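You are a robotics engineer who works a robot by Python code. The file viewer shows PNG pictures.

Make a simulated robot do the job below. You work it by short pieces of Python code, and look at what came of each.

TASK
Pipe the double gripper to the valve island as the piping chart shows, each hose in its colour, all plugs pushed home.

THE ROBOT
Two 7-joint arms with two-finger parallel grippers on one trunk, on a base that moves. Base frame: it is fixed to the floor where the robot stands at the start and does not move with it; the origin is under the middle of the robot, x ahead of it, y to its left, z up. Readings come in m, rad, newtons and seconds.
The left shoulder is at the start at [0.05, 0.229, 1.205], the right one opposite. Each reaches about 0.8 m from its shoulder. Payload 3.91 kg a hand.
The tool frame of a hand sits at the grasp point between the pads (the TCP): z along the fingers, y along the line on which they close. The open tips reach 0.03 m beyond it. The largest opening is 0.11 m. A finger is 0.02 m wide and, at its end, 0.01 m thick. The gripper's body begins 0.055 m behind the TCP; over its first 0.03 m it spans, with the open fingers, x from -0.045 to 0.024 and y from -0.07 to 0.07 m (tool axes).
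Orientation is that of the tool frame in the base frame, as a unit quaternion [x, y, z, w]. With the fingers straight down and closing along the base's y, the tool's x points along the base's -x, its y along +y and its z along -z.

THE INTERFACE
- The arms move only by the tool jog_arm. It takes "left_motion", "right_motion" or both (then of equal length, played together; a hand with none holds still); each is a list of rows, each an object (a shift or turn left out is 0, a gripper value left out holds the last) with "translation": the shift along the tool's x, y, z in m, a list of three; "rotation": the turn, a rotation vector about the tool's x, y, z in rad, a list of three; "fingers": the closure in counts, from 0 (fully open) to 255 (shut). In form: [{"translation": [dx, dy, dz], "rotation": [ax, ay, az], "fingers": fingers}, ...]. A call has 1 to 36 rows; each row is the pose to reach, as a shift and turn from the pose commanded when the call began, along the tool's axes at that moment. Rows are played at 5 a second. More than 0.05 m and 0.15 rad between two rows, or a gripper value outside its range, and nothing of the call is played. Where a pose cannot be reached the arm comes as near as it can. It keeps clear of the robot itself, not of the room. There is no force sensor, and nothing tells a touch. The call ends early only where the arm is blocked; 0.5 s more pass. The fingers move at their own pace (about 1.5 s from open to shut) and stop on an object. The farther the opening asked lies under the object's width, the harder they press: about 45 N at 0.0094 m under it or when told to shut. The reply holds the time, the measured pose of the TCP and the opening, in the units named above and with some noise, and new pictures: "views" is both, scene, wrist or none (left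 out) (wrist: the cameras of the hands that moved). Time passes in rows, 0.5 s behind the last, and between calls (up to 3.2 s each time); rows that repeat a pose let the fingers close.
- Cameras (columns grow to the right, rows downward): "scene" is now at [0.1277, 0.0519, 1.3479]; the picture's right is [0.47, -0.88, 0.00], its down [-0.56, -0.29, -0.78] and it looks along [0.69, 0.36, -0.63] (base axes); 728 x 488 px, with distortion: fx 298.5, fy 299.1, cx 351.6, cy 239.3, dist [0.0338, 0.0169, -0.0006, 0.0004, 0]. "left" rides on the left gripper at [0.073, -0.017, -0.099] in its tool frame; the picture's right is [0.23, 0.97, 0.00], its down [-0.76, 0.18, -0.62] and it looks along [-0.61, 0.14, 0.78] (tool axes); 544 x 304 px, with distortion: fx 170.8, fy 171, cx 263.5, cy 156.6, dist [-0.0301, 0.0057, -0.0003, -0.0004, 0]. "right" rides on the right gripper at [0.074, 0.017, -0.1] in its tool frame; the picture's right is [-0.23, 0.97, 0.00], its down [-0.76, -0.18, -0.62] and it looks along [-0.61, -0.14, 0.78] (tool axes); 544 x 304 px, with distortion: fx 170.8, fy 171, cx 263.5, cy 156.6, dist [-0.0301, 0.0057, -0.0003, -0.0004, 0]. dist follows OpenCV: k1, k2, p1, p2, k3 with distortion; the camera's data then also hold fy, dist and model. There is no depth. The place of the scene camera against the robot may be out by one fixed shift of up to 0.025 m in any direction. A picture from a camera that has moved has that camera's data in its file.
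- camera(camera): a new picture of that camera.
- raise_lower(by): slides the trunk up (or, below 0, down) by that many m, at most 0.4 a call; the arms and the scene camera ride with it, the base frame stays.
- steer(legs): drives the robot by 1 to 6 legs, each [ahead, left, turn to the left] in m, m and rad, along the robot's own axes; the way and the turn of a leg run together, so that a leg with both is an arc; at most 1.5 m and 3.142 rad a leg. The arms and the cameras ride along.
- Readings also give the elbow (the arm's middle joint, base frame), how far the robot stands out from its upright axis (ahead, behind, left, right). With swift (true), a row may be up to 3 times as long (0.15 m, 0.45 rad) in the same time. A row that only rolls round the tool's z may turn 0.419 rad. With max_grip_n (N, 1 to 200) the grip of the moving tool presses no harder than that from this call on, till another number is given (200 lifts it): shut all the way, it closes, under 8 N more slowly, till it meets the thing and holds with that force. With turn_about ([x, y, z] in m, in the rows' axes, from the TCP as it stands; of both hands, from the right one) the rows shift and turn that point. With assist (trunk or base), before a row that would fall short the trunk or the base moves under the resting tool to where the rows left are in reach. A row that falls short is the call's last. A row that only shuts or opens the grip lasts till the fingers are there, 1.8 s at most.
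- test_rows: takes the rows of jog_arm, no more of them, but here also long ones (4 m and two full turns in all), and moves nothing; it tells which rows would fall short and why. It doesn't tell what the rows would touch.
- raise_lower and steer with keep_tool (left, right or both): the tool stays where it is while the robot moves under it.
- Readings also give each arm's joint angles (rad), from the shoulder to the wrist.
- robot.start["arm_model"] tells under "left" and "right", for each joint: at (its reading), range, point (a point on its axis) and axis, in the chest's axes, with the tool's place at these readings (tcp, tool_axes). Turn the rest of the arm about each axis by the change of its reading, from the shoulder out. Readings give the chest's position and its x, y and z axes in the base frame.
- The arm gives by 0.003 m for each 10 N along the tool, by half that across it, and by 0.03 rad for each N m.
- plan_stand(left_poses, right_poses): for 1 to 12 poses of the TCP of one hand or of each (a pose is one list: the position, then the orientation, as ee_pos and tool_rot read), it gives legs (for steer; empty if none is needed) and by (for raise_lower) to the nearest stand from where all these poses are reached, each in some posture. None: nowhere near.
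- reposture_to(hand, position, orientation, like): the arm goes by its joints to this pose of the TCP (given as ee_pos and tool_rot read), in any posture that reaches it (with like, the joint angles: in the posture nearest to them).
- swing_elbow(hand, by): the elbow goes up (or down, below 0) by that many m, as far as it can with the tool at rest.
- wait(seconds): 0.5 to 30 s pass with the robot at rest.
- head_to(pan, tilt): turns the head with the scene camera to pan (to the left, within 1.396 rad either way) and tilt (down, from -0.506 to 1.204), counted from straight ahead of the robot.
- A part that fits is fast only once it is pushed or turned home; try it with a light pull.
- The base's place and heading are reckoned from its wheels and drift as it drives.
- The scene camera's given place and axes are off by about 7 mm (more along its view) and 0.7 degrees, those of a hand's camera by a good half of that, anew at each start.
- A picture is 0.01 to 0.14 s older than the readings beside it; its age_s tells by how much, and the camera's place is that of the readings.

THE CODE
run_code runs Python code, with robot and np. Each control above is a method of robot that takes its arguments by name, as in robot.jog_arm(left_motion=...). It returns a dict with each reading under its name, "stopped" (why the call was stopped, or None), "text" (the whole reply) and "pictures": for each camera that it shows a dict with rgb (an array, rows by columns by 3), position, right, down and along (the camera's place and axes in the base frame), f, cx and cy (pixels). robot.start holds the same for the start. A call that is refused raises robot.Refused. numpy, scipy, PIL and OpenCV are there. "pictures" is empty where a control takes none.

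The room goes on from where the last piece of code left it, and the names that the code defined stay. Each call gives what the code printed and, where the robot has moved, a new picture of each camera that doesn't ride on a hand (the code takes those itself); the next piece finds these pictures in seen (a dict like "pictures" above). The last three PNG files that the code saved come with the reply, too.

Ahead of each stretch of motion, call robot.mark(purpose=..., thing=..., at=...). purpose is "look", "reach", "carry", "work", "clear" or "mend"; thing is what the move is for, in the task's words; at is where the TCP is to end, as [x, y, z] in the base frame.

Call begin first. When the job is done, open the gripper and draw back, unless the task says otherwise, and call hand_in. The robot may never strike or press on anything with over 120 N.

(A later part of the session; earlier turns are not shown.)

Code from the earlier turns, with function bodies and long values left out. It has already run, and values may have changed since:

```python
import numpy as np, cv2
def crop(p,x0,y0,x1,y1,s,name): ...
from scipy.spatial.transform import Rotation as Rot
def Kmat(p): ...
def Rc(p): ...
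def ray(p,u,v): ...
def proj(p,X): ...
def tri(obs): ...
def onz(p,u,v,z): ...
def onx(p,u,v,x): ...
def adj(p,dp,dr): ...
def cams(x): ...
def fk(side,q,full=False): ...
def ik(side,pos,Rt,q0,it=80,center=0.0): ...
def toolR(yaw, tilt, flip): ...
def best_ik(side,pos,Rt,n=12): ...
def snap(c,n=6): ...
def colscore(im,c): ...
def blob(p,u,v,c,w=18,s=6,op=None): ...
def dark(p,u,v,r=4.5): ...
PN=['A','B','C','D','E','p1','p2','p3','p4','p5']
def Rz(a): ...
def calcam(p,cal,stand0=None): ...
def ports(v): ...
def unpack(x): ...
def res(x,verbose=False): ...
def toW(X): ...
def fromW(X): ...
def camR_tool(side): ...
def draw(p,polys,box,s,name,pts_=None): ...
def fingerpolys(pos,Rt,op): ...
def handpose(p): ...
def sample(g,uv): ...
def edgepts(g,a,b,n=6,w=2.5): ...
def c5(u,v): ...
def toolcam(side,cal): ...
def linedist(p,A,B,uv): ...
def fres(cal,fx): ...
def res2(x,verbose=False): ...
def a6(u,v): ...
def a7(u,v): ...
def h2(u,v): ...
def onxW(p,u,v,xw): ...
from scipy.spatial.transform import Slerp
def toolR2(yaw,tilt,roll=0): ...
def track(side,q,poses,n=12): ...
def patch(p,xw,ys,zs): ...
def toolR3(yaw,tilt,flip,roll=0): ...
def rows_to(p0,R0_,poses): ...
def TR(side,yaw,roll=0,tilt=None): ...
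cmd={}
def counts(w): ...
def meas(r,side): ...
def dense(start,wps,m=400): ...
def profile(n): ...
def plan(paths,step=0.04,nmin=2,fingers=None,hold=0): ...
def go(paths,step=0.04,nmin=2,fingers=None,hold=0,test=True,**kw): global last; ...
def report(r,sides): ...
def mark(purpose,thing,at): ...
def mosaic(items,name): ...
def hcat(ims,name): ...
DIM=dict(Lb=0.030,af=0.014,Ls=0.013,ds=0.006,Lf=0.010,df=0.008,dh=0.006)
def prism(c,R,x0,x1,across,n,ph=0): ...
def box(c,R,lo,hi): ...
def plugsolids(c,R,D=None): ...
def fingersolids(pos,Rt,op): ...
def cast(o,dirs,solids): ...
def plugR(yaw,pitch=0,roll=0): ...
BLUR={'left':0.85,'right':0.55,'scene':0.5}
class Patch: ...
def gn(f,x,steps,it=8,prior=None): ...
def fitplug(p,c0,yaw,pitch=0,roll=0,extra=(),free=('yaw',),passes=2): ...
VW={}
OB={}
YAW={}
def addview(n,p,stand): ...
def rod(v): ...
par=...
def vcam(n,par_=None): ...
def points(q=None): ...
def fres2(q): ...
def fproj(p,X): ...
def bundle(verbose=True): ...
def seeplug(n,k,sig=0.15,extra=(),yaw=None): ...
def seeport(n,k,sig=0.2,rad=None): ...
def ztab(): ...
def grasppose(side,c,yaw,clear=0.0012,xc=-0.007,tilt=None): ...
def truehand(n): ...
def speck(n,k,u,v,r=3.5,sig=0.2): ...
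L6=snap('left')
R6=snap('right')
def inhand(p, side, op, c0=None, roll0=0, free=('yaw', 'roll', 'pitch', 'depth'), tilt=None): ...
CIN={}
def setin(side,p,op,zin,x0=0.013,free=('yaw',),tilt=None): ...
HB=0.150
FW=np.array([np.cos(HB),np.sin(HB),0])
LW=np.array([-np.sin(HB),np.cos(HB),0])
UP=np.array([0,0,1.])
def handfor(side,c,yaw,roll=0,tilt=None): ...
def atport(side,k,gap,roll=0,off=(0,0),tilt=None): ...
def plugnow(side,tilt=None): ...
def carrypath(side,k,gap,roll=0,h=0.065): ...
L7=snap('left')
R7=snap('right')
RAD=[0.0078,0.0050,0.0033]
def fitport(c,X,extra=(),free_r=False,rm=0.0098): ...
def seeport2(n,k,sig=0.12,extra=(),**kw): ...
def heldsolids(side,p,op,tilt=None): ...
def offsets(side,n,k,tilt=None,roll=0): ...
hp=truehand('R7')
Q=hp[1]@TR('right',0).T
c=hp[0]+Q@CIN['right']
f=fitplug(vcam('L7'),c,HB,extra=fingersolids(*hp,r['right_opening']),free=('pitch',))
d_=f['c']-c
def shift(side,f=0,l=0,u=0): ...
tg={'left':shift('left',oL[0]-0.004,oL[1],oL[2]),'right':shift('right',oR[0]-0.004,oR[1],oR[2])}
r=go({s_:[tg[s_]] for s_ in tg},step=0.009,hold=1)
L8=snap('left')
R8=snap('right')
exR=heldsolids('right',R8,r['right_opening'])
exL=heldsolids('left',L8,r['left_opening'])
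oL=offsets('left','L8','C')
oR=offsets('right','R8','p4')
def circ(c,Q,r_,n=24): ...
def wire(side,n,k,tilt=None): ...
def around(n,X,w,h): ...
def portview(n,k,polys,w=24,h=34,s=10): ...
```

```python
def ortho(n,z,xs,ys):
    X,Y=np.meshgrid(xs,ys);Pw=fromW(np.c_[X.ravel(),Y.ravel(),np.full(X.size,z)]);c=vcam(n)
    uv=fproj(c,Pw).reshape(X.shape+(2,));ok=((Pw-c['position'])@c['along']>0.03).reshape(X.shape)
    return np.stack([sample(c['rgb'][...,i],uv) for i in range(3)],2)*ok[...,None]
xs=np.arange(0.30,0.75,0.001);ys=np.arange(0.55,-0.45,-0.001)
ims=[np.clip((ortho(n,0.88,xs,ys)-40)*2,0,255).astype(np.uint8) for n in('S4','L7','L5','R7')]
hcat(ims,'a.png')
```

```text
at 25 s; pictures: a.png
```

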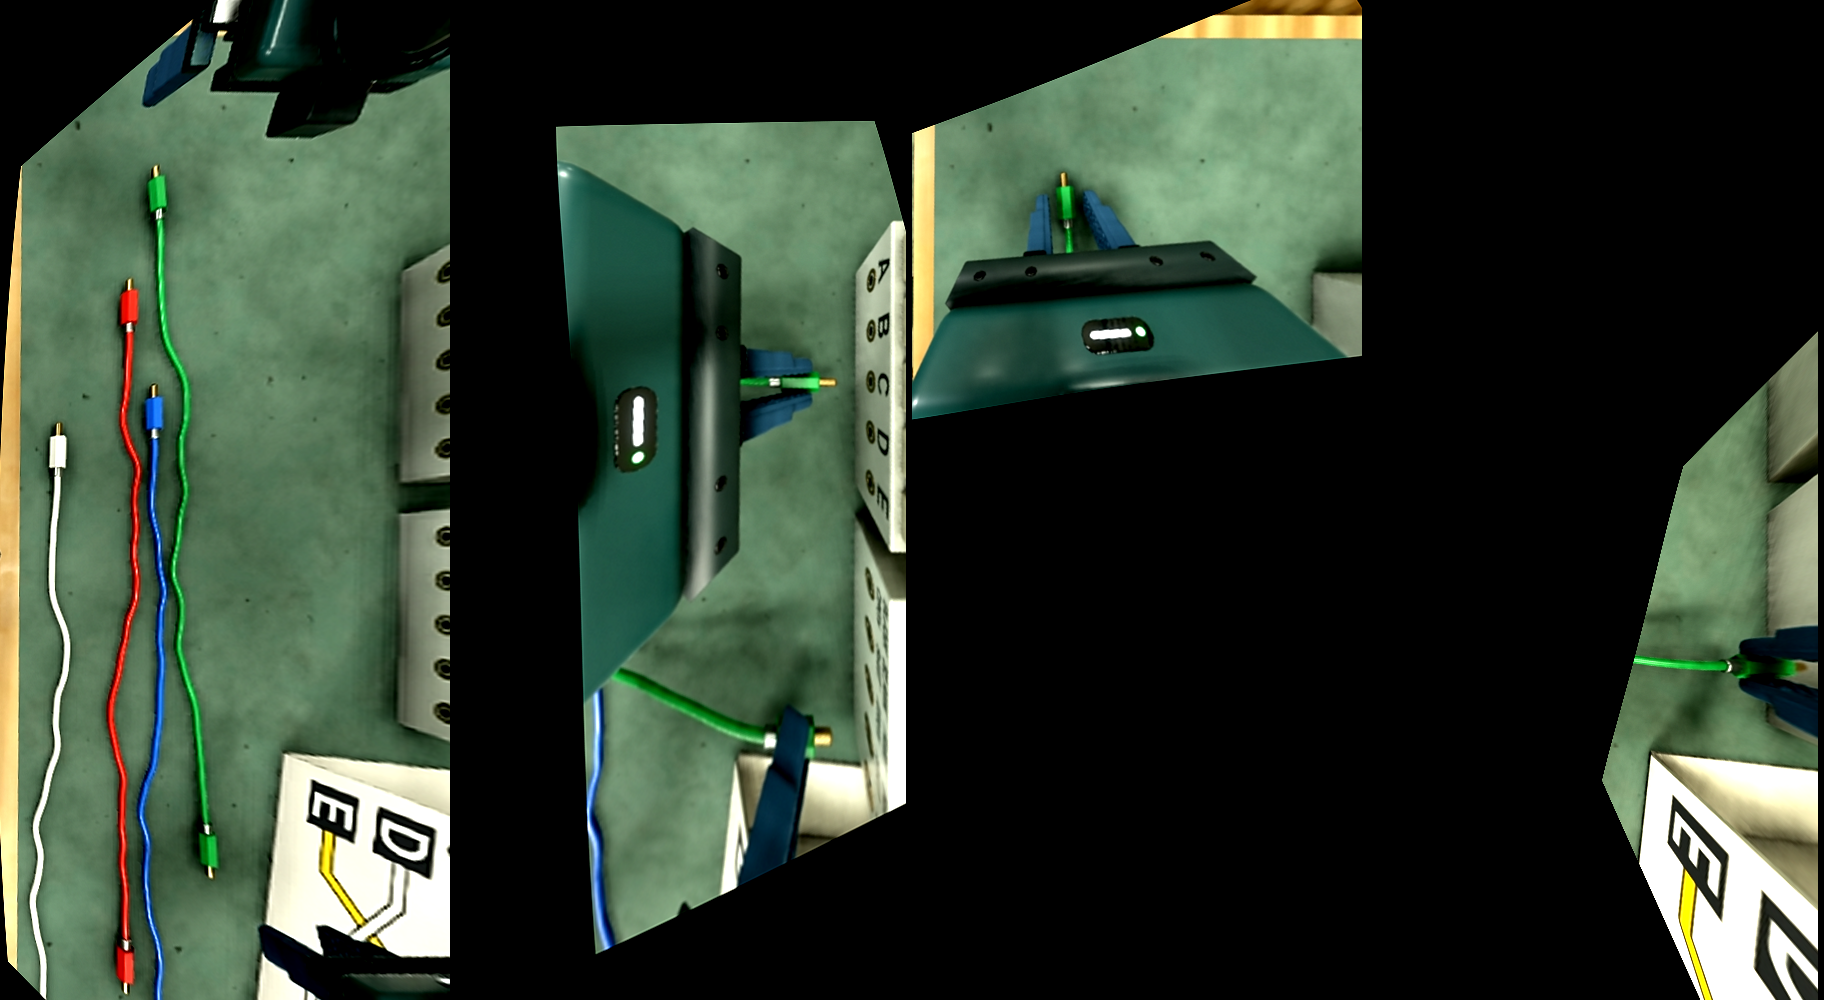

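```python
def points(q=None):
    q=q or par;o=ports(q['ports'])
    for k in q:
        if len(k)>=2 and k[0] in'wrbgy' and k[1] in'LR':o[k]=np.r_[q[k],q['zp'][0]]
        if k.startswith('x_'):o[k]=np.r_[q[k][:2],q['zt'][0]]
    return o
par['zt']=np.array([0.88])
for k in list(par):
    if k.startswith('x_'):par[k]=par[k][:2]
par['x_6']=fromW([0.652,0.001,0])[:2];par['x_7']=fromW([0.5455,-0.2175,0])[:2];par['x_8']=fromW([0.6345,0.3285,0])[:2]
def seespeck(n,k,sig=0.2):
    c=vcam(n);X=points()[k];uv=proj(c,X)[0];rr=max(2.6,(0.007 if k=='x_1' else 0.005)*c['f']/np.dot(X-c['position'],c['along']))
    q=dict(c);q['rgb']=np.repeat(c['rgb'][...,1:2],3,2);o=np.array(dark(q,*uv,rr));OB[n][k]=(*o,sig);print(n,k,np.round(o-uv,1),end='; ')
for k,ns in {'x_1':['S4','S2','R2','L2'],'x_3':['L7','L8'],'x_6':['S4','L7','R7','L8','R8'],'x_7':['S4','L7','R7','L8'],'x_8':['L5','L7','L8'],'x_5':['S4']}.items():
    for n in ns:seespeck(n,k,0.25)
sd=bundle();print(par['zt'],sd['zt'],par['zp']-par['zt'],par['ports'][7]-par['zt'])
# the right plug from both hand cameras, with the ferrule left out
def joint(ns,side,hn,op,tilt=None):
    hp=truehand(hn);Q=hp[1]@TR(side,0,tilt=tilt).T;c=hp[0]+Q@CIN[side];yaw=np.arctan2(Q[1,0],Q[0,0])
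    pts_=[Patch(vcam(n),c,plugR(yaw),fingersolids(*hp,op),mar=3) for n in ns]
    def f(x):return np.concatenate([p_.model(c+FW*x[0]+LW*x[1]+UP*x[2],plugR(yaw+x[3],x[4])) for p_ in pts_])
    x,rms=gn(f,np.zeros(5),[.0003]*3+[.02,.02]);print(ns,'shift mm',np.round(x[:3]*1000,1),'yaw,pitch',x[3:],rms,'tip',np.round((x[1:3]+x[3:5]*0.028)*1000,1));return pts_
DIM['Ls']=0.014
a=joint(['L8','R8'],'right','R8',r['right_opening']);b=joint(['L7','R7'],'right','R7',r['right_opening'])
oL=offsets('left','L8','C');oR=offsets('right','R8','p4')
hcat([p_.show(8) for p_ in a],'a.png')
```

```text
S4 x_1 [-0.3 -0.6]; S2 x_1 [-0.1 -0.7]; R2 x_1 [-0.   0.2]; L2 x_1 [-0.4 -0.1]; L7 x_3 [ 0.3 -0.4]; L8 x_3 [ 0.7 -0.9]; S4 x_6 [0.9 2. ]; L7 x_6 [-0.2  4.2]; R7 x_6 [-1.1 -4.9]; L8 x_6 [-0.5  3.8]; R8 x_6 [-1.  -6.2]; S4 x_7 [1.  7.1]; L7 x_7 [-5.9  7.1]; R7 x_7 [ -0.5 -25.8]; L8 x_7 [-0.9 -3.3]; L5 x_8 [-4.6  2.7]; L7 x_8 [4.2 4.6]; L8 x_8 [5.7 2.2]; S4 x_5 [ 1.5 -0.2]; chi2 1715.6339076893169 dof 343
 out R0 wL [-1.4529  0.386 ]
 out R0 bL [-0.9823  0.3531]
 out R0 B [0.7548 0.3828]
 out S4 x_7 [-2.4992 -2.2096]
 out L7 D [-0.1573  0.3617]
 out L7 E [-0.1183  0.5556]
 out L7 x_3 [-0.3602 -0.8949]
 out L7 x_7 [ 1.2346 -2.8743]
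 out L7 x_8 [ 0.5029 -1.3397]
 out R7 E [-0.1225  0.5281]
 out R7 p3 [ 0.3961 -0.4916]
 out R7 p4 [ 0.639  -0.7552]
 out R7 x_7 [-1.1588  1.2456]
 out L8 C [ 0.312  -0.0817]
 out L8 E [ 0.1354 -0.4688]
 out L8 p1 [ 0.1058 -1.0758]
 out L8 p2 [ 0.1301 -1.5385]
 out L8 x_3 [0.5707 0.5977]
 out L8 x_6 [ 0.3647 -1.0949]
 out L8 x_7 [-3.3216  5.2172]
 out L8 x_8 [-0.2945  1.4313]
left [ 0.0029  0.0022 -0.0105  0.0042  0.0042  0.0025] sd [0.0002 0.0004 0.0006 0.001  0.0007 0.0009]
right [-0.0024  0.0012  0.0079  0.0111 -0.0122 -0.0015] sd [0.0002 0.0005 0.0005 0.0013 0.001  0.0008]
ports [0.7274 0.7132 0.1443 0.7633 0.4756 0.1564 0.0399 0.9221] sd [0.0003 0.0003 0.0011 0.0003 0.0003 0.0017 0.     0.0007]
zp [0.8877] sd [0.0007]
[0.8793] [0.0007] [0.0084] [0.0428]
['L8', 'R8'] shift mm [-4.2 -0.7  1.7] yaw,pitch [-0.0315 -0.1342] 4.780456890352877 tip [-1.6 -2.1]
['L7', 'R7'] shift mm [-1.3 -0.9 -0.7] yaw,pitch [-0.0411 -0.1228] 5.234329014791801 tip [-2.1 -4.1]
left C port minus tip (fwd,left,up) mm [ 3.5 -1.1  1.6] axis [-0.011 -0.004]
right p4 port minus tip (fwd,left,up) mm [ 3.1 -1.1  1.4] axis [-0.  0.]
at 25 s; pictures: a.png
```

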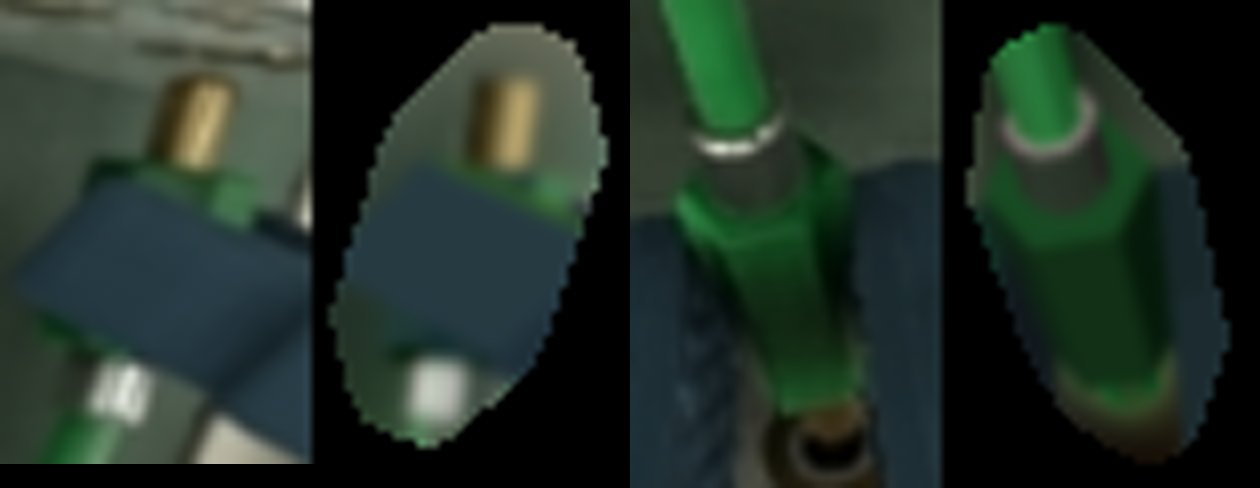

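```python
for n in OB:
    for k in('x_6','x_7','x_8'):OB[n].pop(k,None)
OB['S4'].pop('x_5',None)
for k in('x_6','x_7','x_8'):par.pop(k)
sd=bundle()
par['x_6']=fromW([0.652,0.001,0])[:2];par['x_7']=fromW([0.5455,-0.2175,0])[:2];par['x_8']=fromW([0.6345,0.3285,0])[:2]
def seespeck(n,k,sig=0.25):
    c=vcam(n);X=toW(points()[k]);d_=np.arange(-.015,.01501,.00025)
    g=ortho(n,X[2],X[0]+d_,X[1]+d_)[...,1].astype(np.float32);g=cv2.GaussianBlur(g,(0,0),5)-cv2.GaussianBlur(g,(0,0),11)
    sub=g[44:77,44:77];i,j=np.unravel_index(sub.argmin(),sub.shape)
    if min(i,j)==0 or max(i,j)==32 or sub.min()>-1.2:print(n,k,'none',end='; ');OB[n].pop(k,None);return
    i+=44;j+=44;dj=.5*(g[i,j-1]-g[i,j+1])/(g[i,j-1]+g[i,j+1]-2*g[i,j]);di=.5*(g[i-1,j]-g[i+1,j])/(g[i-1,j]+g[i+1,j]-2*g[i,j])
    e=np.array([d_[j]+dj*.00025,d_[i]+di*.00025,0]);OB[n][k]=(*proj(c,fromW(X+e))[0],sig);print(n,k,np.round(e[:2]*1000,1),round(float(sub.min()),1),end='; ')
for k,ns in {'x_1':['S4','S2','R2','L2','L4','L5'],'x_2':['L4','L5'],'x_4':['L4','L5','S4'],'x_3':['L4','L5','L7','L8'],'x_6':['S4','L7','R7','L8','R8'],'x_7':['S4','L7','R7','L8'],'x_8':['L5','L7','L8'],'x_5':['S4','R4','R5']}.items():
    for n in ns:seespeck(n,k,0.3)
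    print()
sd=bundle();print(par['zt'],sd['zt'],par['zp']-par['zt'],par['ports'][7]-par['zt'])
oL=offsets('left','L8','C');oR=offsets('right','R8','p4')
```

```text
chi2 169.8307054081987 dof 323
 out R0 wL [-1.003  0.252]
left [ 0.0033  0.001  -0.01    0.0003  0.0024 -0.0011] sd [0.0002 0.0005 0.0006 0.0013 0.0008 0.001 ]
right [-0.0024 -0.0016  0.009   0.0008 -0.0129  0.003 ] sd [0.0002 0.0005 0.0006 0.0014 0.0011 0.0008]
ports [0.7284 0.7135 0.1498 0.7642 0.4758 0.1495 0.04   0.9213] sd [0.0003 0.0003 0.0012 0.0004 0.0003 0.0018 0.     0.0007]
zp [0.8869] sd [0.0007]
S4 x_1 [ 0.4 -0.4] -15.4; S2 x_1 [ 0.6 -0.1] -17.7; R2 x_1 [ 0.3 -0.2] -14.5; L2 x_1 [-0.2 -0.4] -10.7; L4 x_1 [ 0.2 -0.5] -13.9; L5 x_1 [ 0.3 -0.7] -15.0; 
L4 x_2 [0.  0.1] -7.9; L5 x_2 [0.  0.1] -9.2; 
L4 x_4 [-0.1  0.1] -5.5; L5 x_4 [0. 0.] -6.5; S4 x_4 [-0.   0.7] -6.9; 
L4 x_3 [-0.1  0.1] -10.1; L5 x_3 [-0.  -0.1] -13.3; L7 x_3 [0.  0.1] -12.5; L8 x_3 [ 0.4 -0. ] -13.1; 
S4 x_6 none; L7 x_6 none; R7 x_6 none; L8 x_6 none; R8 x_6 none; 
S4 x_7 none; L7 x_7 none; R7 x_7 none; L8 x_7 none; 
L5 x_8 none; L7 x_8 none; L8 x_8 none; 
S4 x_5 [ 0.6 -0.8] -16.0; R4 x_5 [0.2 0.1] -14.3; R5 x_5 [ 0.6 -0.7] -11.1; 
chi2 169.72983599792664 dof 321
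 out R0 wL [-1.0038  0.2433]
left [ 0.0034  0.0008 -0.01    0.      0.0023 -0.001 ] sd [0.0002 0.0005 0.0006 0.0014 0.0008 0.001 ]
right [-0.0024 -0.0017  0.0091  0.0006 -0.013   0.0032] sd [0.0002 0.0005 0.0006 0.0014 0.0011 0.0009]
ports [0.7285 0.7135 0.1496 0.7642 0.4757 0.1493 0.04   0.9212] sd [0.0003 0.0003 0.0012 0.0004 0.0003 0.0018 0.     0.0007]
zp [0.8868] sd [0.0007]
[0.8796] [0.0007] [0.0072] [0.0417]
left C port minus tip (fwd,left,up) mm [ 4.2 -1.   0.4] axis [-0.004 -0.003]
right p4 port minus tip (fwd,left,up) mm [ 3.2 -1.4  0. ] axis [0.    0.001]
at 25 s; pictures: none, as the robot has not moved
```

```python
DIM['af']=0.014
for s_,p,p6 in(('left',L7,L6),('right',R7,R6)):
    zin=par['zp'][0]-handpose(p6)[0][2];f=setin(s_,p,r[s_+'_opening'],zin)
oL=offsets('left','L8','C');oR=offsets('right','R8','p4')
def playrows(seq,fingers=None,**kw):
    # seq: {side:[poses]} played as they are
    global last
    rows={s_+'_motion':rows_to(*cmd[s_],ps) for s_,ps in seq.items()}
    for s_,fl in (fingers or {}).items():
        for row,v in zip(rows[s_+'_motion'],fl):
            if v is not None:row['fingers']=v
    r=robot.jog_arm(**rows,**kw);last=r
    for s_,ps in seq.items():cmd[s_]=ps[-1]
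    report(r,list(seq));return r
seq={'left':[shift('left',f_,oL[1],oL[2]) for f_ in(0.0015,0.003,0.0055,0.008,oL[0]+0.006)],
     'right':[shift('right',f_,oR[1]+0.0004,oR[2]+0.0005) for f_ in(0.001,0.002,0.0045,0.007,oR[0]+0.006)]}
mark('work','green hose plugs',seq['left'][-1][0])
r=playrows(seq)
def look(tag,ports_,refit=True):
    for s_ in('left','right'):
        n=s_[0].upper()+tag;addview(n,snap(s_),STAND)
    for s_,k in ports_.items():
        n=s_[0].upper()+tag;ex=heldsolids(s_,VW[n][0],last[s_+'_opening'])
STAND=2
L9=snap('left');R9=snap('right');addview('L9',L9,2);addview('R9',R9,2)
offsets('left','L9','C');offsets('right','R9','p4')
for s_,p in(('left',L9),('right',R9)):print(inhand(p,s_,r[s_+'_opening'],CIN[s_],0,('yaw',))['uv'])
hcat([portview('L9','C',[]),portview('R9','p4',[]),portview('L9','p4',[])],'b.png')
```

```text
left in hand [ 0.015  -0.0001 -0.0264] yaw -0.009 pitch 0.000 rms 6.2 [259.2814 133.1016]
right in hand [ 0.0106  0.0005 -0.0276] yaw 0.031 pitch 0.000 rms 6.0 [269.2512 131.491 ]
left C port minus tip (fwd,left,up) mm [ 4.3 -0.8  1.4] axis [-0.004 -0.003]
right p4 port minus tip (fwd,left,up) mm [ 2.7 -1.5  1. ] axis [0.    0.001]
t 26.0 stopped None chest z 1.2132
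  left pos [0.6904 0.7076 0.9477] err mm [-1.1  0.2  0.1] rot err [-0.001  0.008 -0.002] open 0.0144 q [ 1.66  0.61 -2.04  1.62  1.05 -0.91 -1.86]
  right pos [0.7356 0.4322 0.9499] err mm [-2.  1.  1.] rot err [0.    0.005 0.003] open 0.0143 q [ 1.67  0.38 -2.02  1.41 -1.78  1.   -1.99]
left C port minus tip (fwd,left,up) mm [-3.8  0.   1.6] axis [-0.002 -0.006]
right p4 port minus tip (fwd,left,up) mm [-4.5 -1.3 -0.2] axis [ 0.003 -0.003]
[259.2361 133.3471]
[268.182 132.022]
at 26 s; pictures: scene, b.png
```

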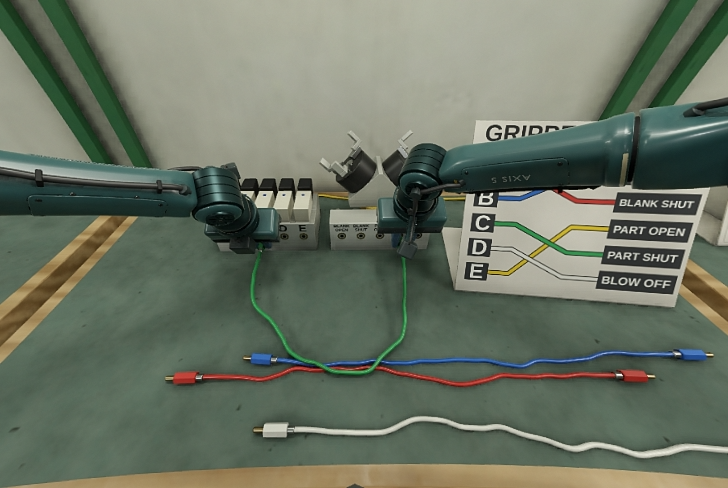

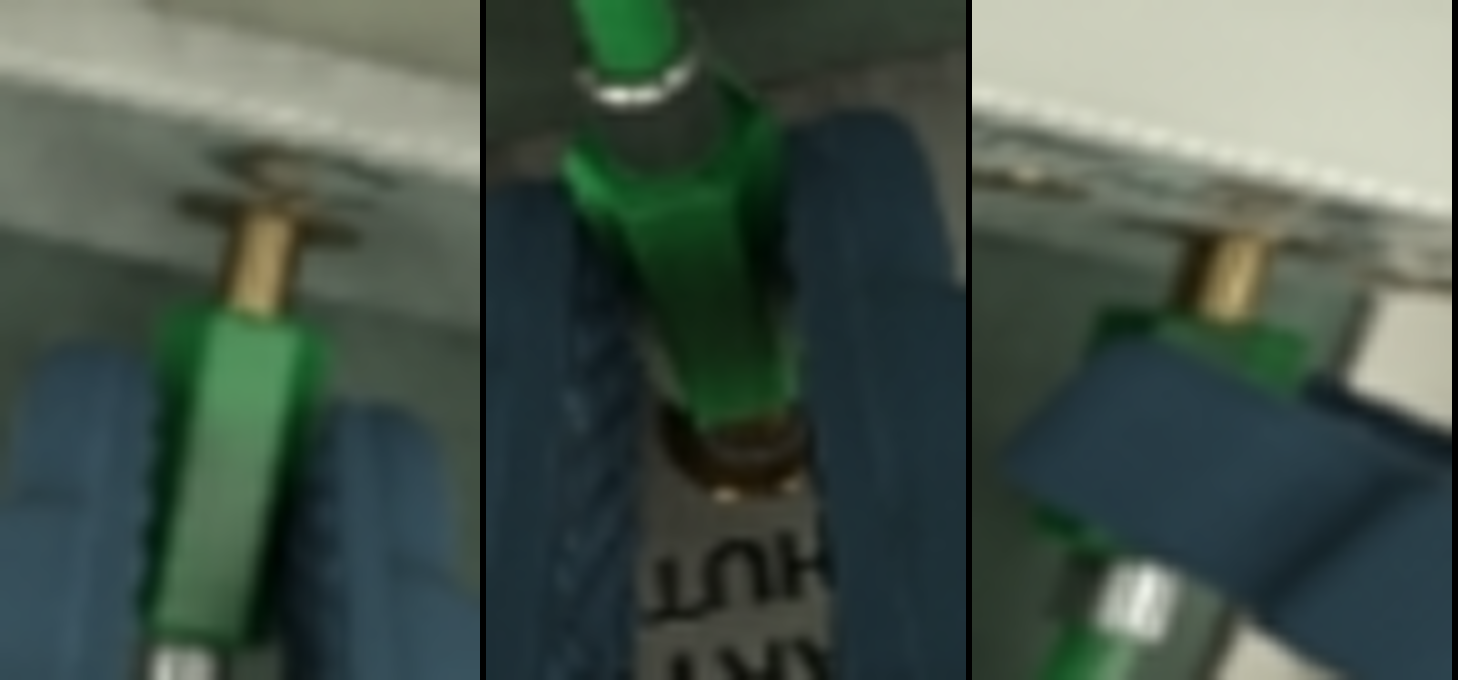

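```python
seq={'left':[shift('left',f_,0,0) for f_ in(0.003,0.0065,0.010,0.0125,0.0135)],
     'right':[shift('right',f_,-0.0004,0) for f_ in(0.003,0.0065,0.010,0.012,0.013)]}
mark('work','green hose plugs',seq['left'][-1][0])
r=playrows(seq)
L10=snap('left');R10=snap('right');addview('L10',L10,2);addview('R10',R10,2)
offsets('left','L10','C');offsets('right','R10','p4')
hcat([portview('L10','C',[]),portview('R10','p4',[]),portview('L10','p4',[])],'b.png')
hcat([portview('L10','C',wire('left','L10','C')),portview('R10','p4',wire('right','R10','p4')),portview('L10','p4',wire('right','R10','p4'))],'a.png')
```

```text
t 27.3 stopped None chest z 1.213
  left pos [0.6992 0.7091 0.9479] err mm [-5.7 -0.3  0.3] rot err [-0.004  0.012 -0.003] open 0.0144 q [ 1.66  0.59 -2.03  1.57  1.08 -0.9  -1.9 ]
  right pos [0.7457 0.433  0.9487] err mm [-4.9  0.3 -0.2] rot err [-0.003  0.009  0.   ] open 0.0143 q [ 1.66  0.36 -2.    1.35 -1.75  1.   -2.04]
left C port minus tip (fwd,left,up) mm [-12.9   0.7   1.5] axis [-0.002 -0.01 ]
right p4 port minus tip (fwd,left,up) mm [-14.8  -1.2   0.1] axis [ 0.001 -0.012]
at 27 s; pictures: scene, b.png, a.png
```

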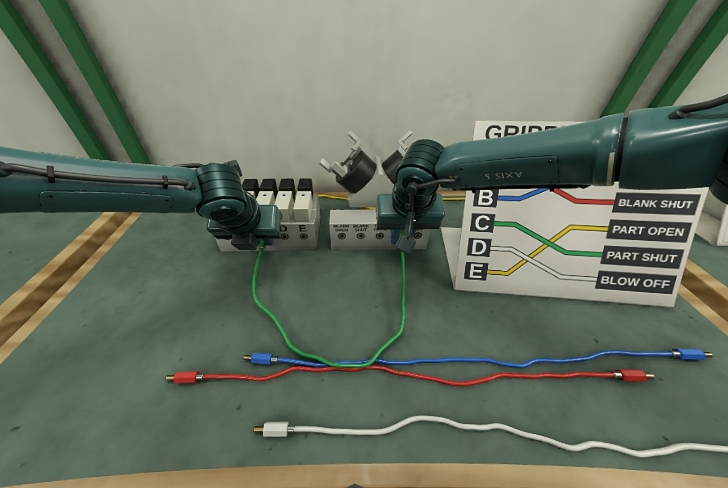

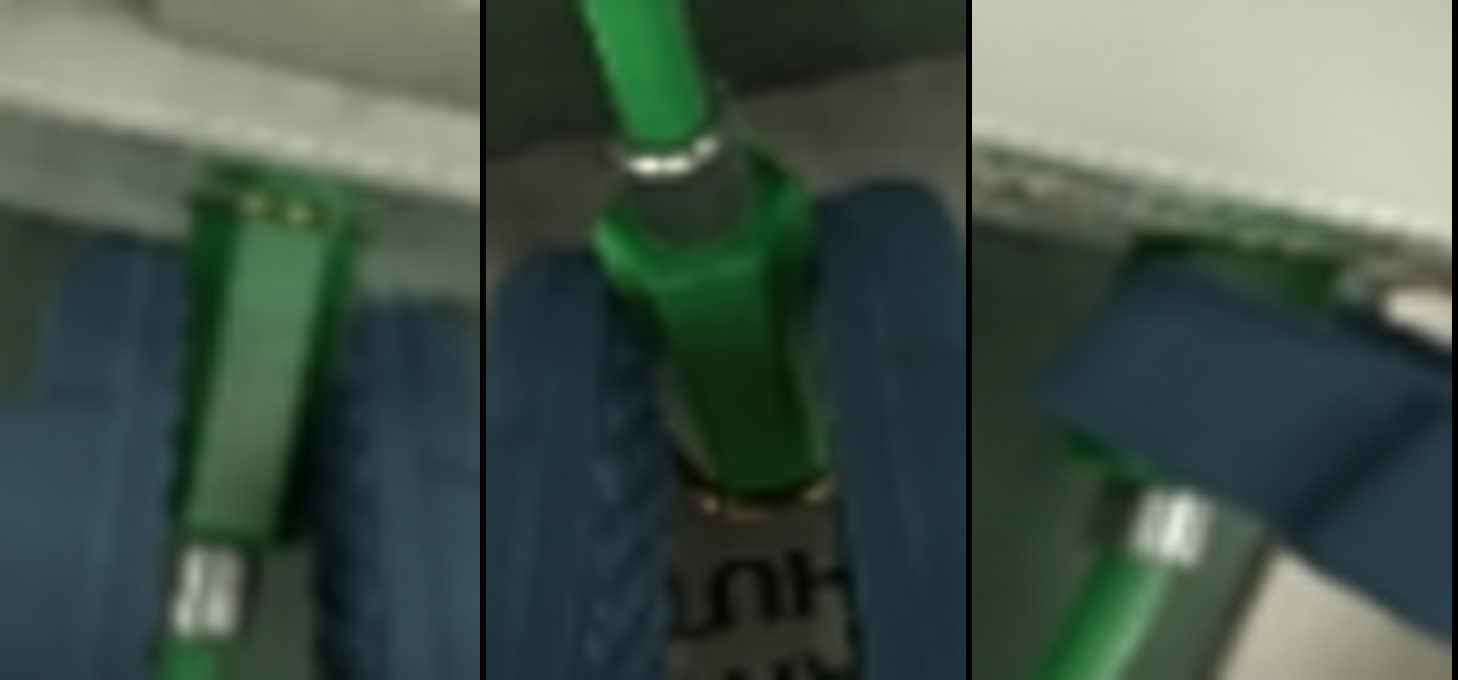

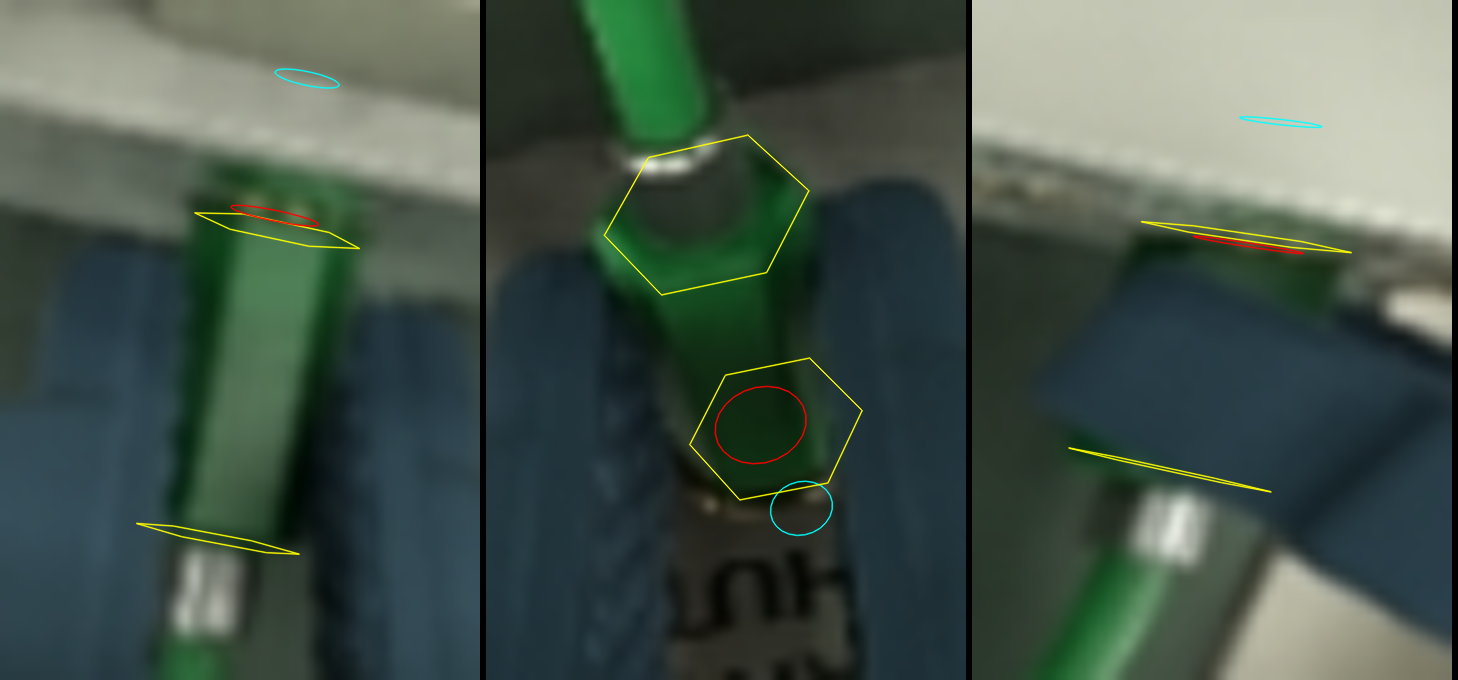

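```python
seq={'left':[shift('left',f_) for f_ in(-0.003,-0.006,-0.008)],'right':[shift('right',f_) for f_ in(-0.003,-0.006,-0.0075)]}
mark('work','green hose plugs (light pull)',seq['left'][-1][0])
r=playrows(seq)
L11=snap('left');R11=snap('right');addview('L11',L11,2);addview('R11',R11,2)
offsets('left','L11','C');offsets('right','R11','p4')
hcat([portview('L11','C',[]),portview('R11','p4',[]),portview('L11','p4',[])],'b.png')
```

```text
t 28.2 stopped None chest z 1.2137
  left pos [0.6989 0.7091 0.9475] err mm [ 1.9  0.9 -0.1] rot err [-0.003 -0.003 -0.001] open 0.0144 q [ 1.66  0.6  -2.03  1.59  1.05 -0.9  -1.87]
  right pos [0.7455 0.4328 0.9482] err mm [ 2.4  1.2 -0.7] rot err [ 0.003 -0.003  0.002] open 0.0143 q [ 1.66  0.37 -2.01  1.38 -1.78  0.99 -2.01]
left C port minus tip (fwd,left,up) mm [-13.1   0.9  -0.1] axis [-0.002  0.002]
right p4 port minus tip (fwd,left,up) mm [-15.   -1.   -0.7] axis [0.002 0.004]
at 28 s; pictures: scene, b.png
```

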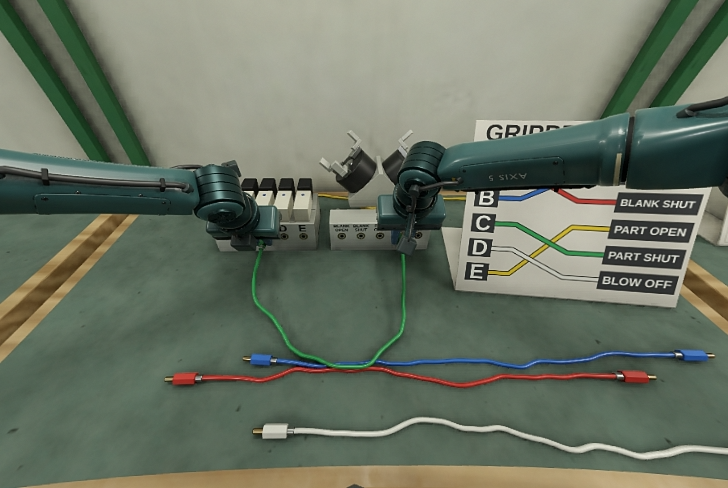

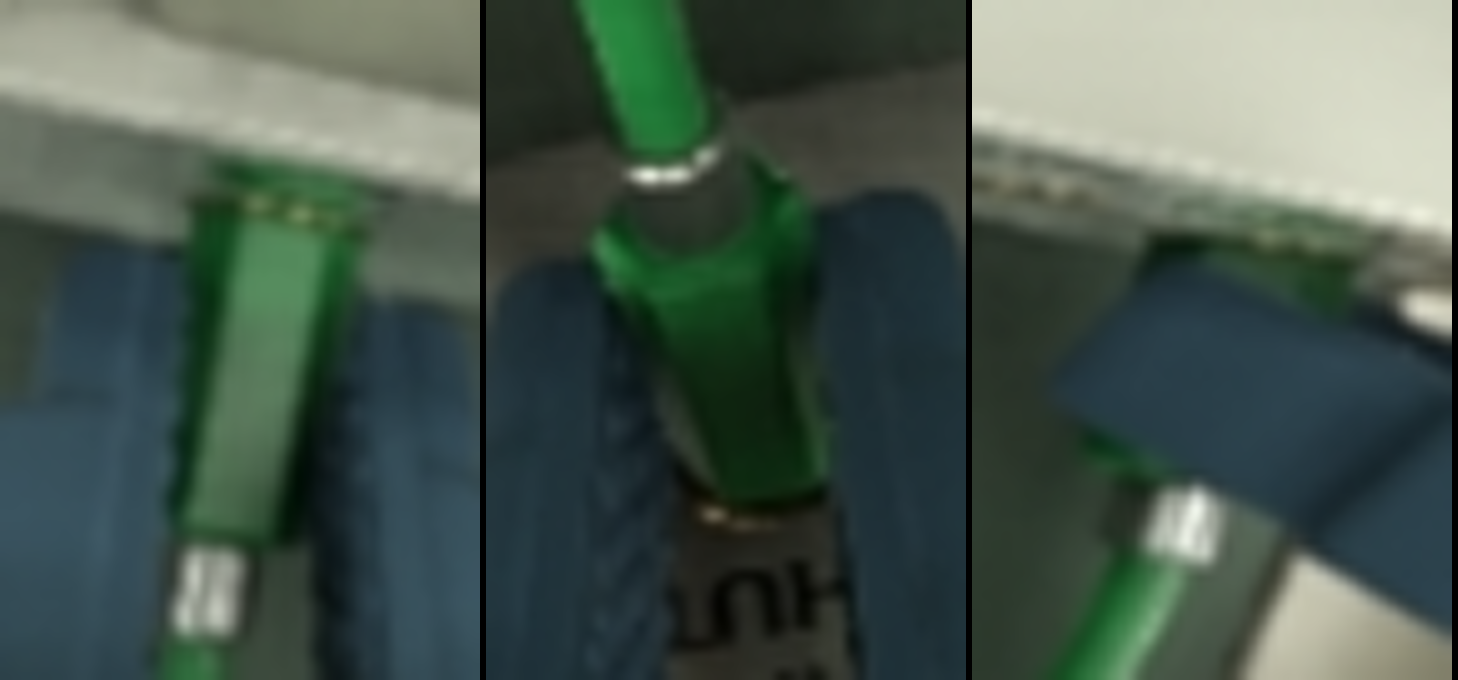

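```python
SC=0
def scenelook(keys):
    global SC;SC+=1;n='Sx%d'%SC;addview(n,snap('scene'),STAND);out={}
    for k in keys:
        y0=np.median(list(YAW[k].values()));f=fitplug(vcam(n),points()[k],y0);X=onz(vcam(n),*f['uv'],par['zp'][0]);out[k]=(X,f['yaw'])
        print(k,'moved mm',np.round((X-points()[k])*1000,1),'yaw',round(f['yaw'],3),'was',round(y0,3),'rms',round(f['rms'],1))
    return out
pl=scenelook(['bL','bR','rL','rR','wL'])
def leavepath(side,hover):
    c0,y0=plugnow(side);p0,R0_=cmd[side];p1,R1=hover;d_=p1-p0;sl=Slerp([0,1],Rot.from_matrix([R0_,R1]));df,dl=d_@FW,d_@LW
    z=p0[2]
    w=[(p0-FW*0.012+UP*0.028,R0_)]
    for ff,fl,dz,fy in((0.45,0.10,0.05,0.22),(0.9,0.62,0.05,0.72)):w.append((p0+FW*df*ff+LW*dl*fl+UP*dz,sl(fy).as_matrix()))
    return w+[hover]
def release_and(paths,opening=0.028,step=0.04,later=None):
    global last
    rows,ends=plan(paths,step)
    for k in rows:
        rows[k]=[{'fingers':counts(opening)}]+rows[k]
        if later is not None:rows[k][5]['fingers']=counts(later)
    t_=robot.test_rows(**rows)['text']
    if 'every row is in reach' not in t_: raise RuntimeError(t_)
    r=robot.jog_arm(**rows);last=r;cmd.update(ends);report(r,list(paths));return r
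HOV=0.04
def hoverpose(side,c,yaw):
    g=grasppose(side,c,yaw);return (g[0]+UP*HOV,g[1])
def ztab():return par['zt'][0]
paths={s_:leavepath(s_,hoverpose(s_,*pl['b'+s_[0].upper()])) for s_ in('left','right')}
mark('reach','blue hose',paths['left'][-1][0])
r=release_and(paths)
def handlook(tag,pl,keys):
    out={};ims=[]
    for s_,k in keys.items():
        n=s_[0].upper()+tag;addview(n,snap(s_),STAND);hp=handpose(VW[n][0])
        f=fitplug(vcam(n),pl[k][0],pl[k][1],extra=fingersolids(*hp,last[s_+'_opening']));X=onz(vcam(n),*f['uv'],par['zp'][0]);out[k]=(X,f['yaw'],hp)
        print(k,'vs expected mm',np.round((X-pl[k][0])*1000,1),'yaw',round(f['yaw'],3),round(pl[k][1],3),'rms',round(f['rms'],1),'hand err',np.round((hp[0]-cmd[s_][0])*1000,1))
        ims.append(cv2.resize(VW[n][0]['rgb'][20:200,130:400],None,fx=3,fy=3,interpolation=cv2.INTER_CUBIC))
    hcat(ims,'a.png');return out
hl=handlook('12',pl,{'left':'bL','right':'bR'})
```

```text
bL moved mm [0.2 0.6 0. ] yaw 1.627 was 1.728 rms 4.3
bR moved mm [ 0.9 -0.3  0. ] yaw -1.382 was -1.392 rms 4.5
rL moved mm [ 0.5 -0.1  0. ] yaw 1.722 was 1.72 rms 4.5
rR moved mm [ 0.9 -0.2  0. ] yaw -1.395 was -1.414 rms 5.0
wL moved mm [ 0.5 -0.3 -0. ] yaw 1.695 was 1.698 rms 4.3
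t 32.5 stopped None chest z 1.213
  left pos [0.4903 0.6225 0.9515] err mm [ 0.4 -0.2  0. ] rot err [-0.004 -0.     0.001] open 0.0286 q [ 1.62  0.29 -1.96  1.89  1.46 -1.76 -0.06]
  right pos [0.5933 0.0127 0.9495] err mm [ 0.9  1.2 -2.8] rot err [-0.001  0.001  0.004] open 0.0283 q [ 1.88  1.43 -2.2   1.88 -1.98  1.43 -1.08]
bL vs expected mm [0.5 0.6 0. ] yaw 1.632 1.627 rms 3.0 hand err [ 0.4 -0.7  0.2]
bR vs expected mm [-0.7  3.9  0. ] yaw -1.413 -1.382 rms 4.3 hand err [-0.6  1.1 -0.9]
at 33 s; pictures: scene, a.png
```

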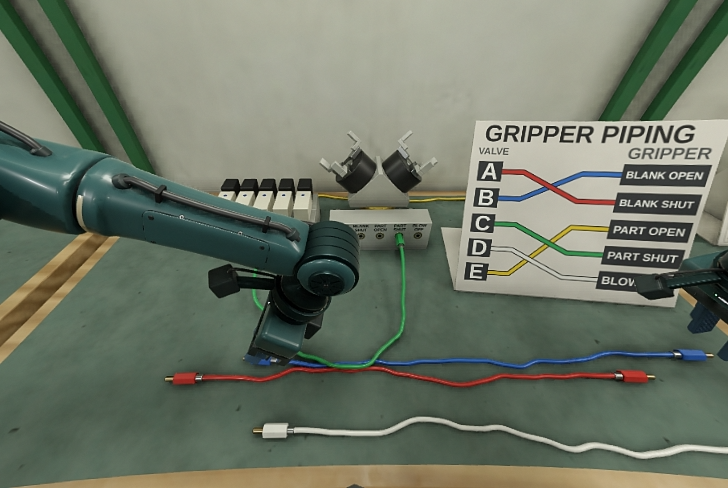

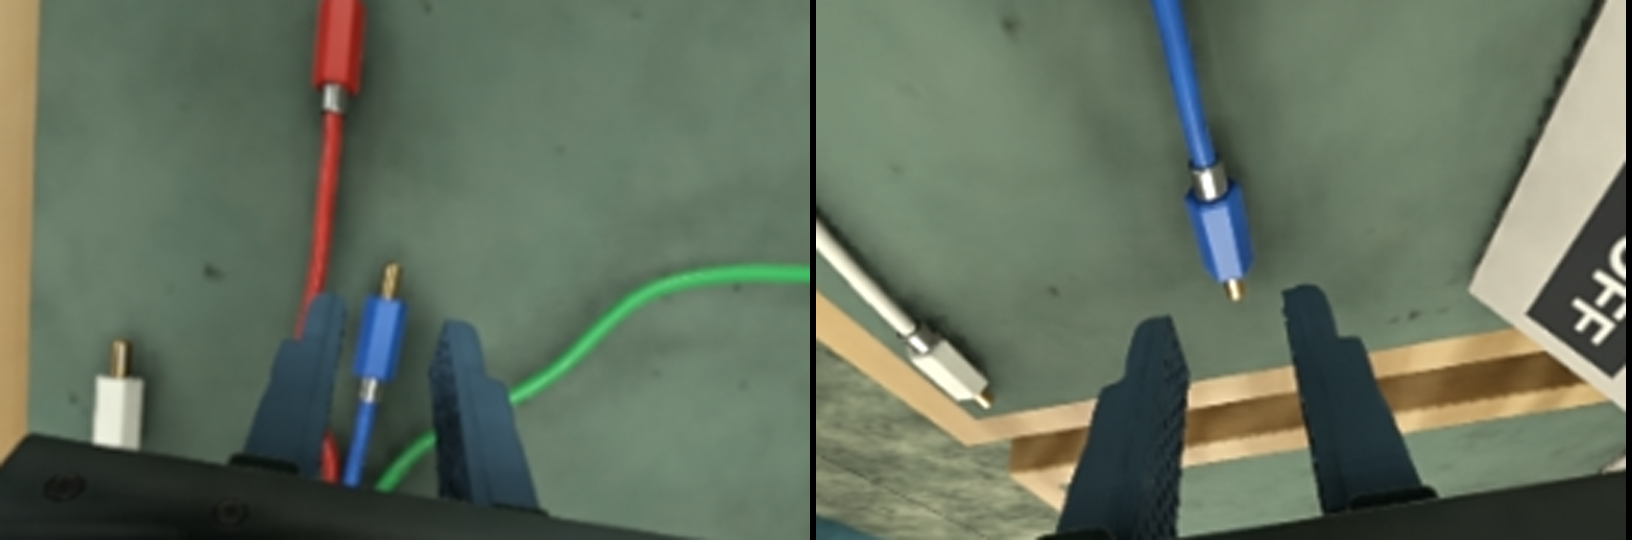

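```python
def orthoview(n,c,yaw,z=None,half=0.06,res=0.0002,rects=()):
    f=np.array([np.cos(yaw),np.sin(yaw),0]);l=np.array([-np.sin(yaw),np.cos(yaw),0]);a=np.arange(half,-half,-res)
    Lm,Fm=np.meshgrid(a,a);X=np.r_[c[:2],ztab()+0.003 if z is None else z]+Fm[...,None]*f+Lm[...,None]*l;cam=vcam(n)
    uv=fproj(cam,X.reshape(-1,3)).reshape(X.shape[:2]+(2,));im=np.stack([sample(cam['rgb'][...,i],uv) for i in range(3)],2).clip(0,255).astype(np.uint8).copy()
    for f0,f1,l0,l1 in rects:cv2.rectangle(im,(int((half-l0)/res),int((half-f0)/res)),(int((half-l1)/res),int((half-f1)/res)),(255,255,0),1)
    return im
fr=lambda op:[(-0.011,0.011,op/2,op/2+.01),(-0.011,0.011,-op/2,-op/2-.01)]
hcat([orthoview('L12',*hl['bL'][:2],rects=fr(.024)),orthoview('Sx1',*hl['bL'][:2],rects=fr(.024))],'a.png')
```

```text
at 33 s; pictures: a.png
```

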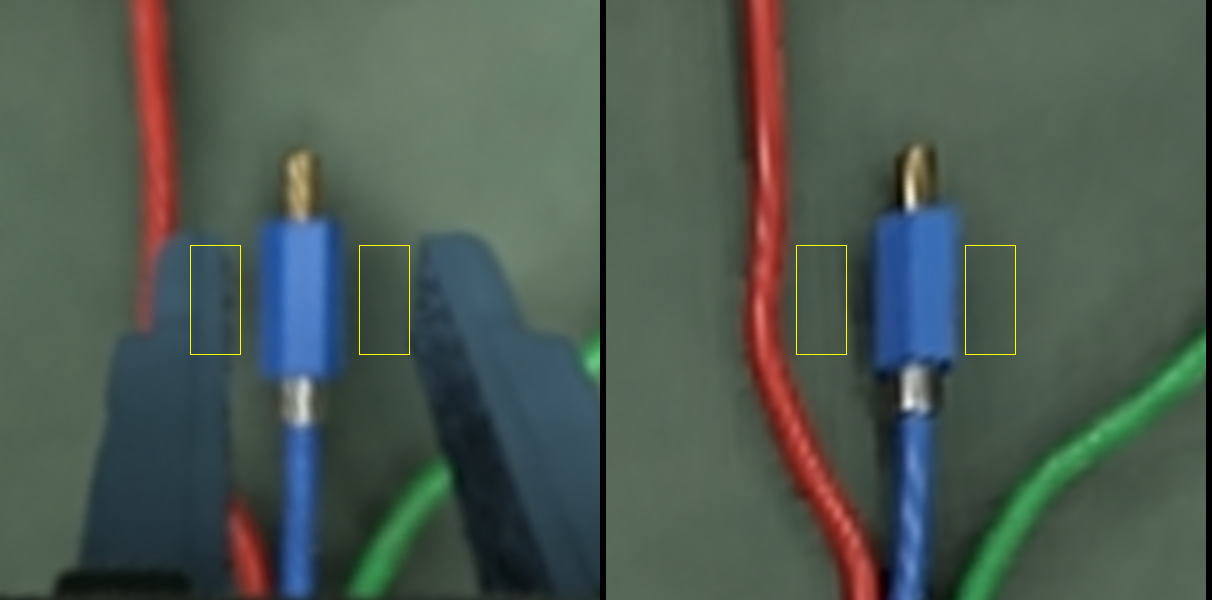

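```python
CLR={'left':0.0025,'right':0.0022};ZIN={}
def grab(hl,keys,thing,opening={'left':0.028,'right':0.028}):
    global last
    G={}
    for s_,k in keys.items():
        g=grasppose(s_,hl[k][0],hl[k][1],CLR[s_]);e=hl[k][2][0]-cmd[s_][0];G[s_]=(g[0]-0.5*np.r_[e[:2],0],g[1])
    rows,ends=plan({s_:[(G[s_][0]+UP*0.02,G[s_][1]),G[s_]] for s_ in G},step=0.014,fingers={s_:counts(opening[s_]) for s_ in G},hold=1)
    for k in rows:rows[k].append(dict(rows[k][-1],fingers=255))
    mark('reach',thing,list(G.values())[0][0])
    r=robot.jog_arm(**rows);last=r;cmd.update(ends);report(r,list(G));ims=[]
    for s_,k in keys.items():
        p=snap(s_);z=(2*handpose(p)[0][2]+r[s_+'_ee_pos'][2])/3;ZIN[s_]=par['zp'][0]-z
        f=setin(s_,p,r[s_+'_opening'],ZIN[s_]);ims.append(cv2.resize(p['rgb'][85:185,224:304],None,fx=7,fy=7,interpolation=cv2.INTER_CUBIC))
    hcat(ims,'a.png');return r
r=grab(hl,{'left':'bL','right':'bR'},'blue hose plugs',{'left':0.024,'right':0.028})
```

```text
t 34.8 stopped None chest z 1.2062
  left pos [0.4894 0.6237 0.9119] err mm [-0.9  0.1 -0.9] rot err [-0.002 -0.002 -0.001] open 0.0144 q [ 1.58  0.26 -2.02  1.85  1.42 -1.7  -0.05]
  right pos [0.5927 0.0148 0.9138] err mm [ 0.4 -0.1  0.5] rot err [-0.002  0.002  0.001] open 0.0145 q [ 1.79  1.38 -2.22  1.84 -2.    1.35 -1.  ]
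left in hand [ 0.0146 -0.0002 -0.0258] yaw 0.004 pitch 0.000 rms 5.4 [259.3446 133.536 ]
right in hand [ 0.0101 -0.0001 -0.0272] yaw 0.005 pitch 0.000 rms 4.9 [268.3788 131.6812]
at 35 s; pictures: scene, a.png
```

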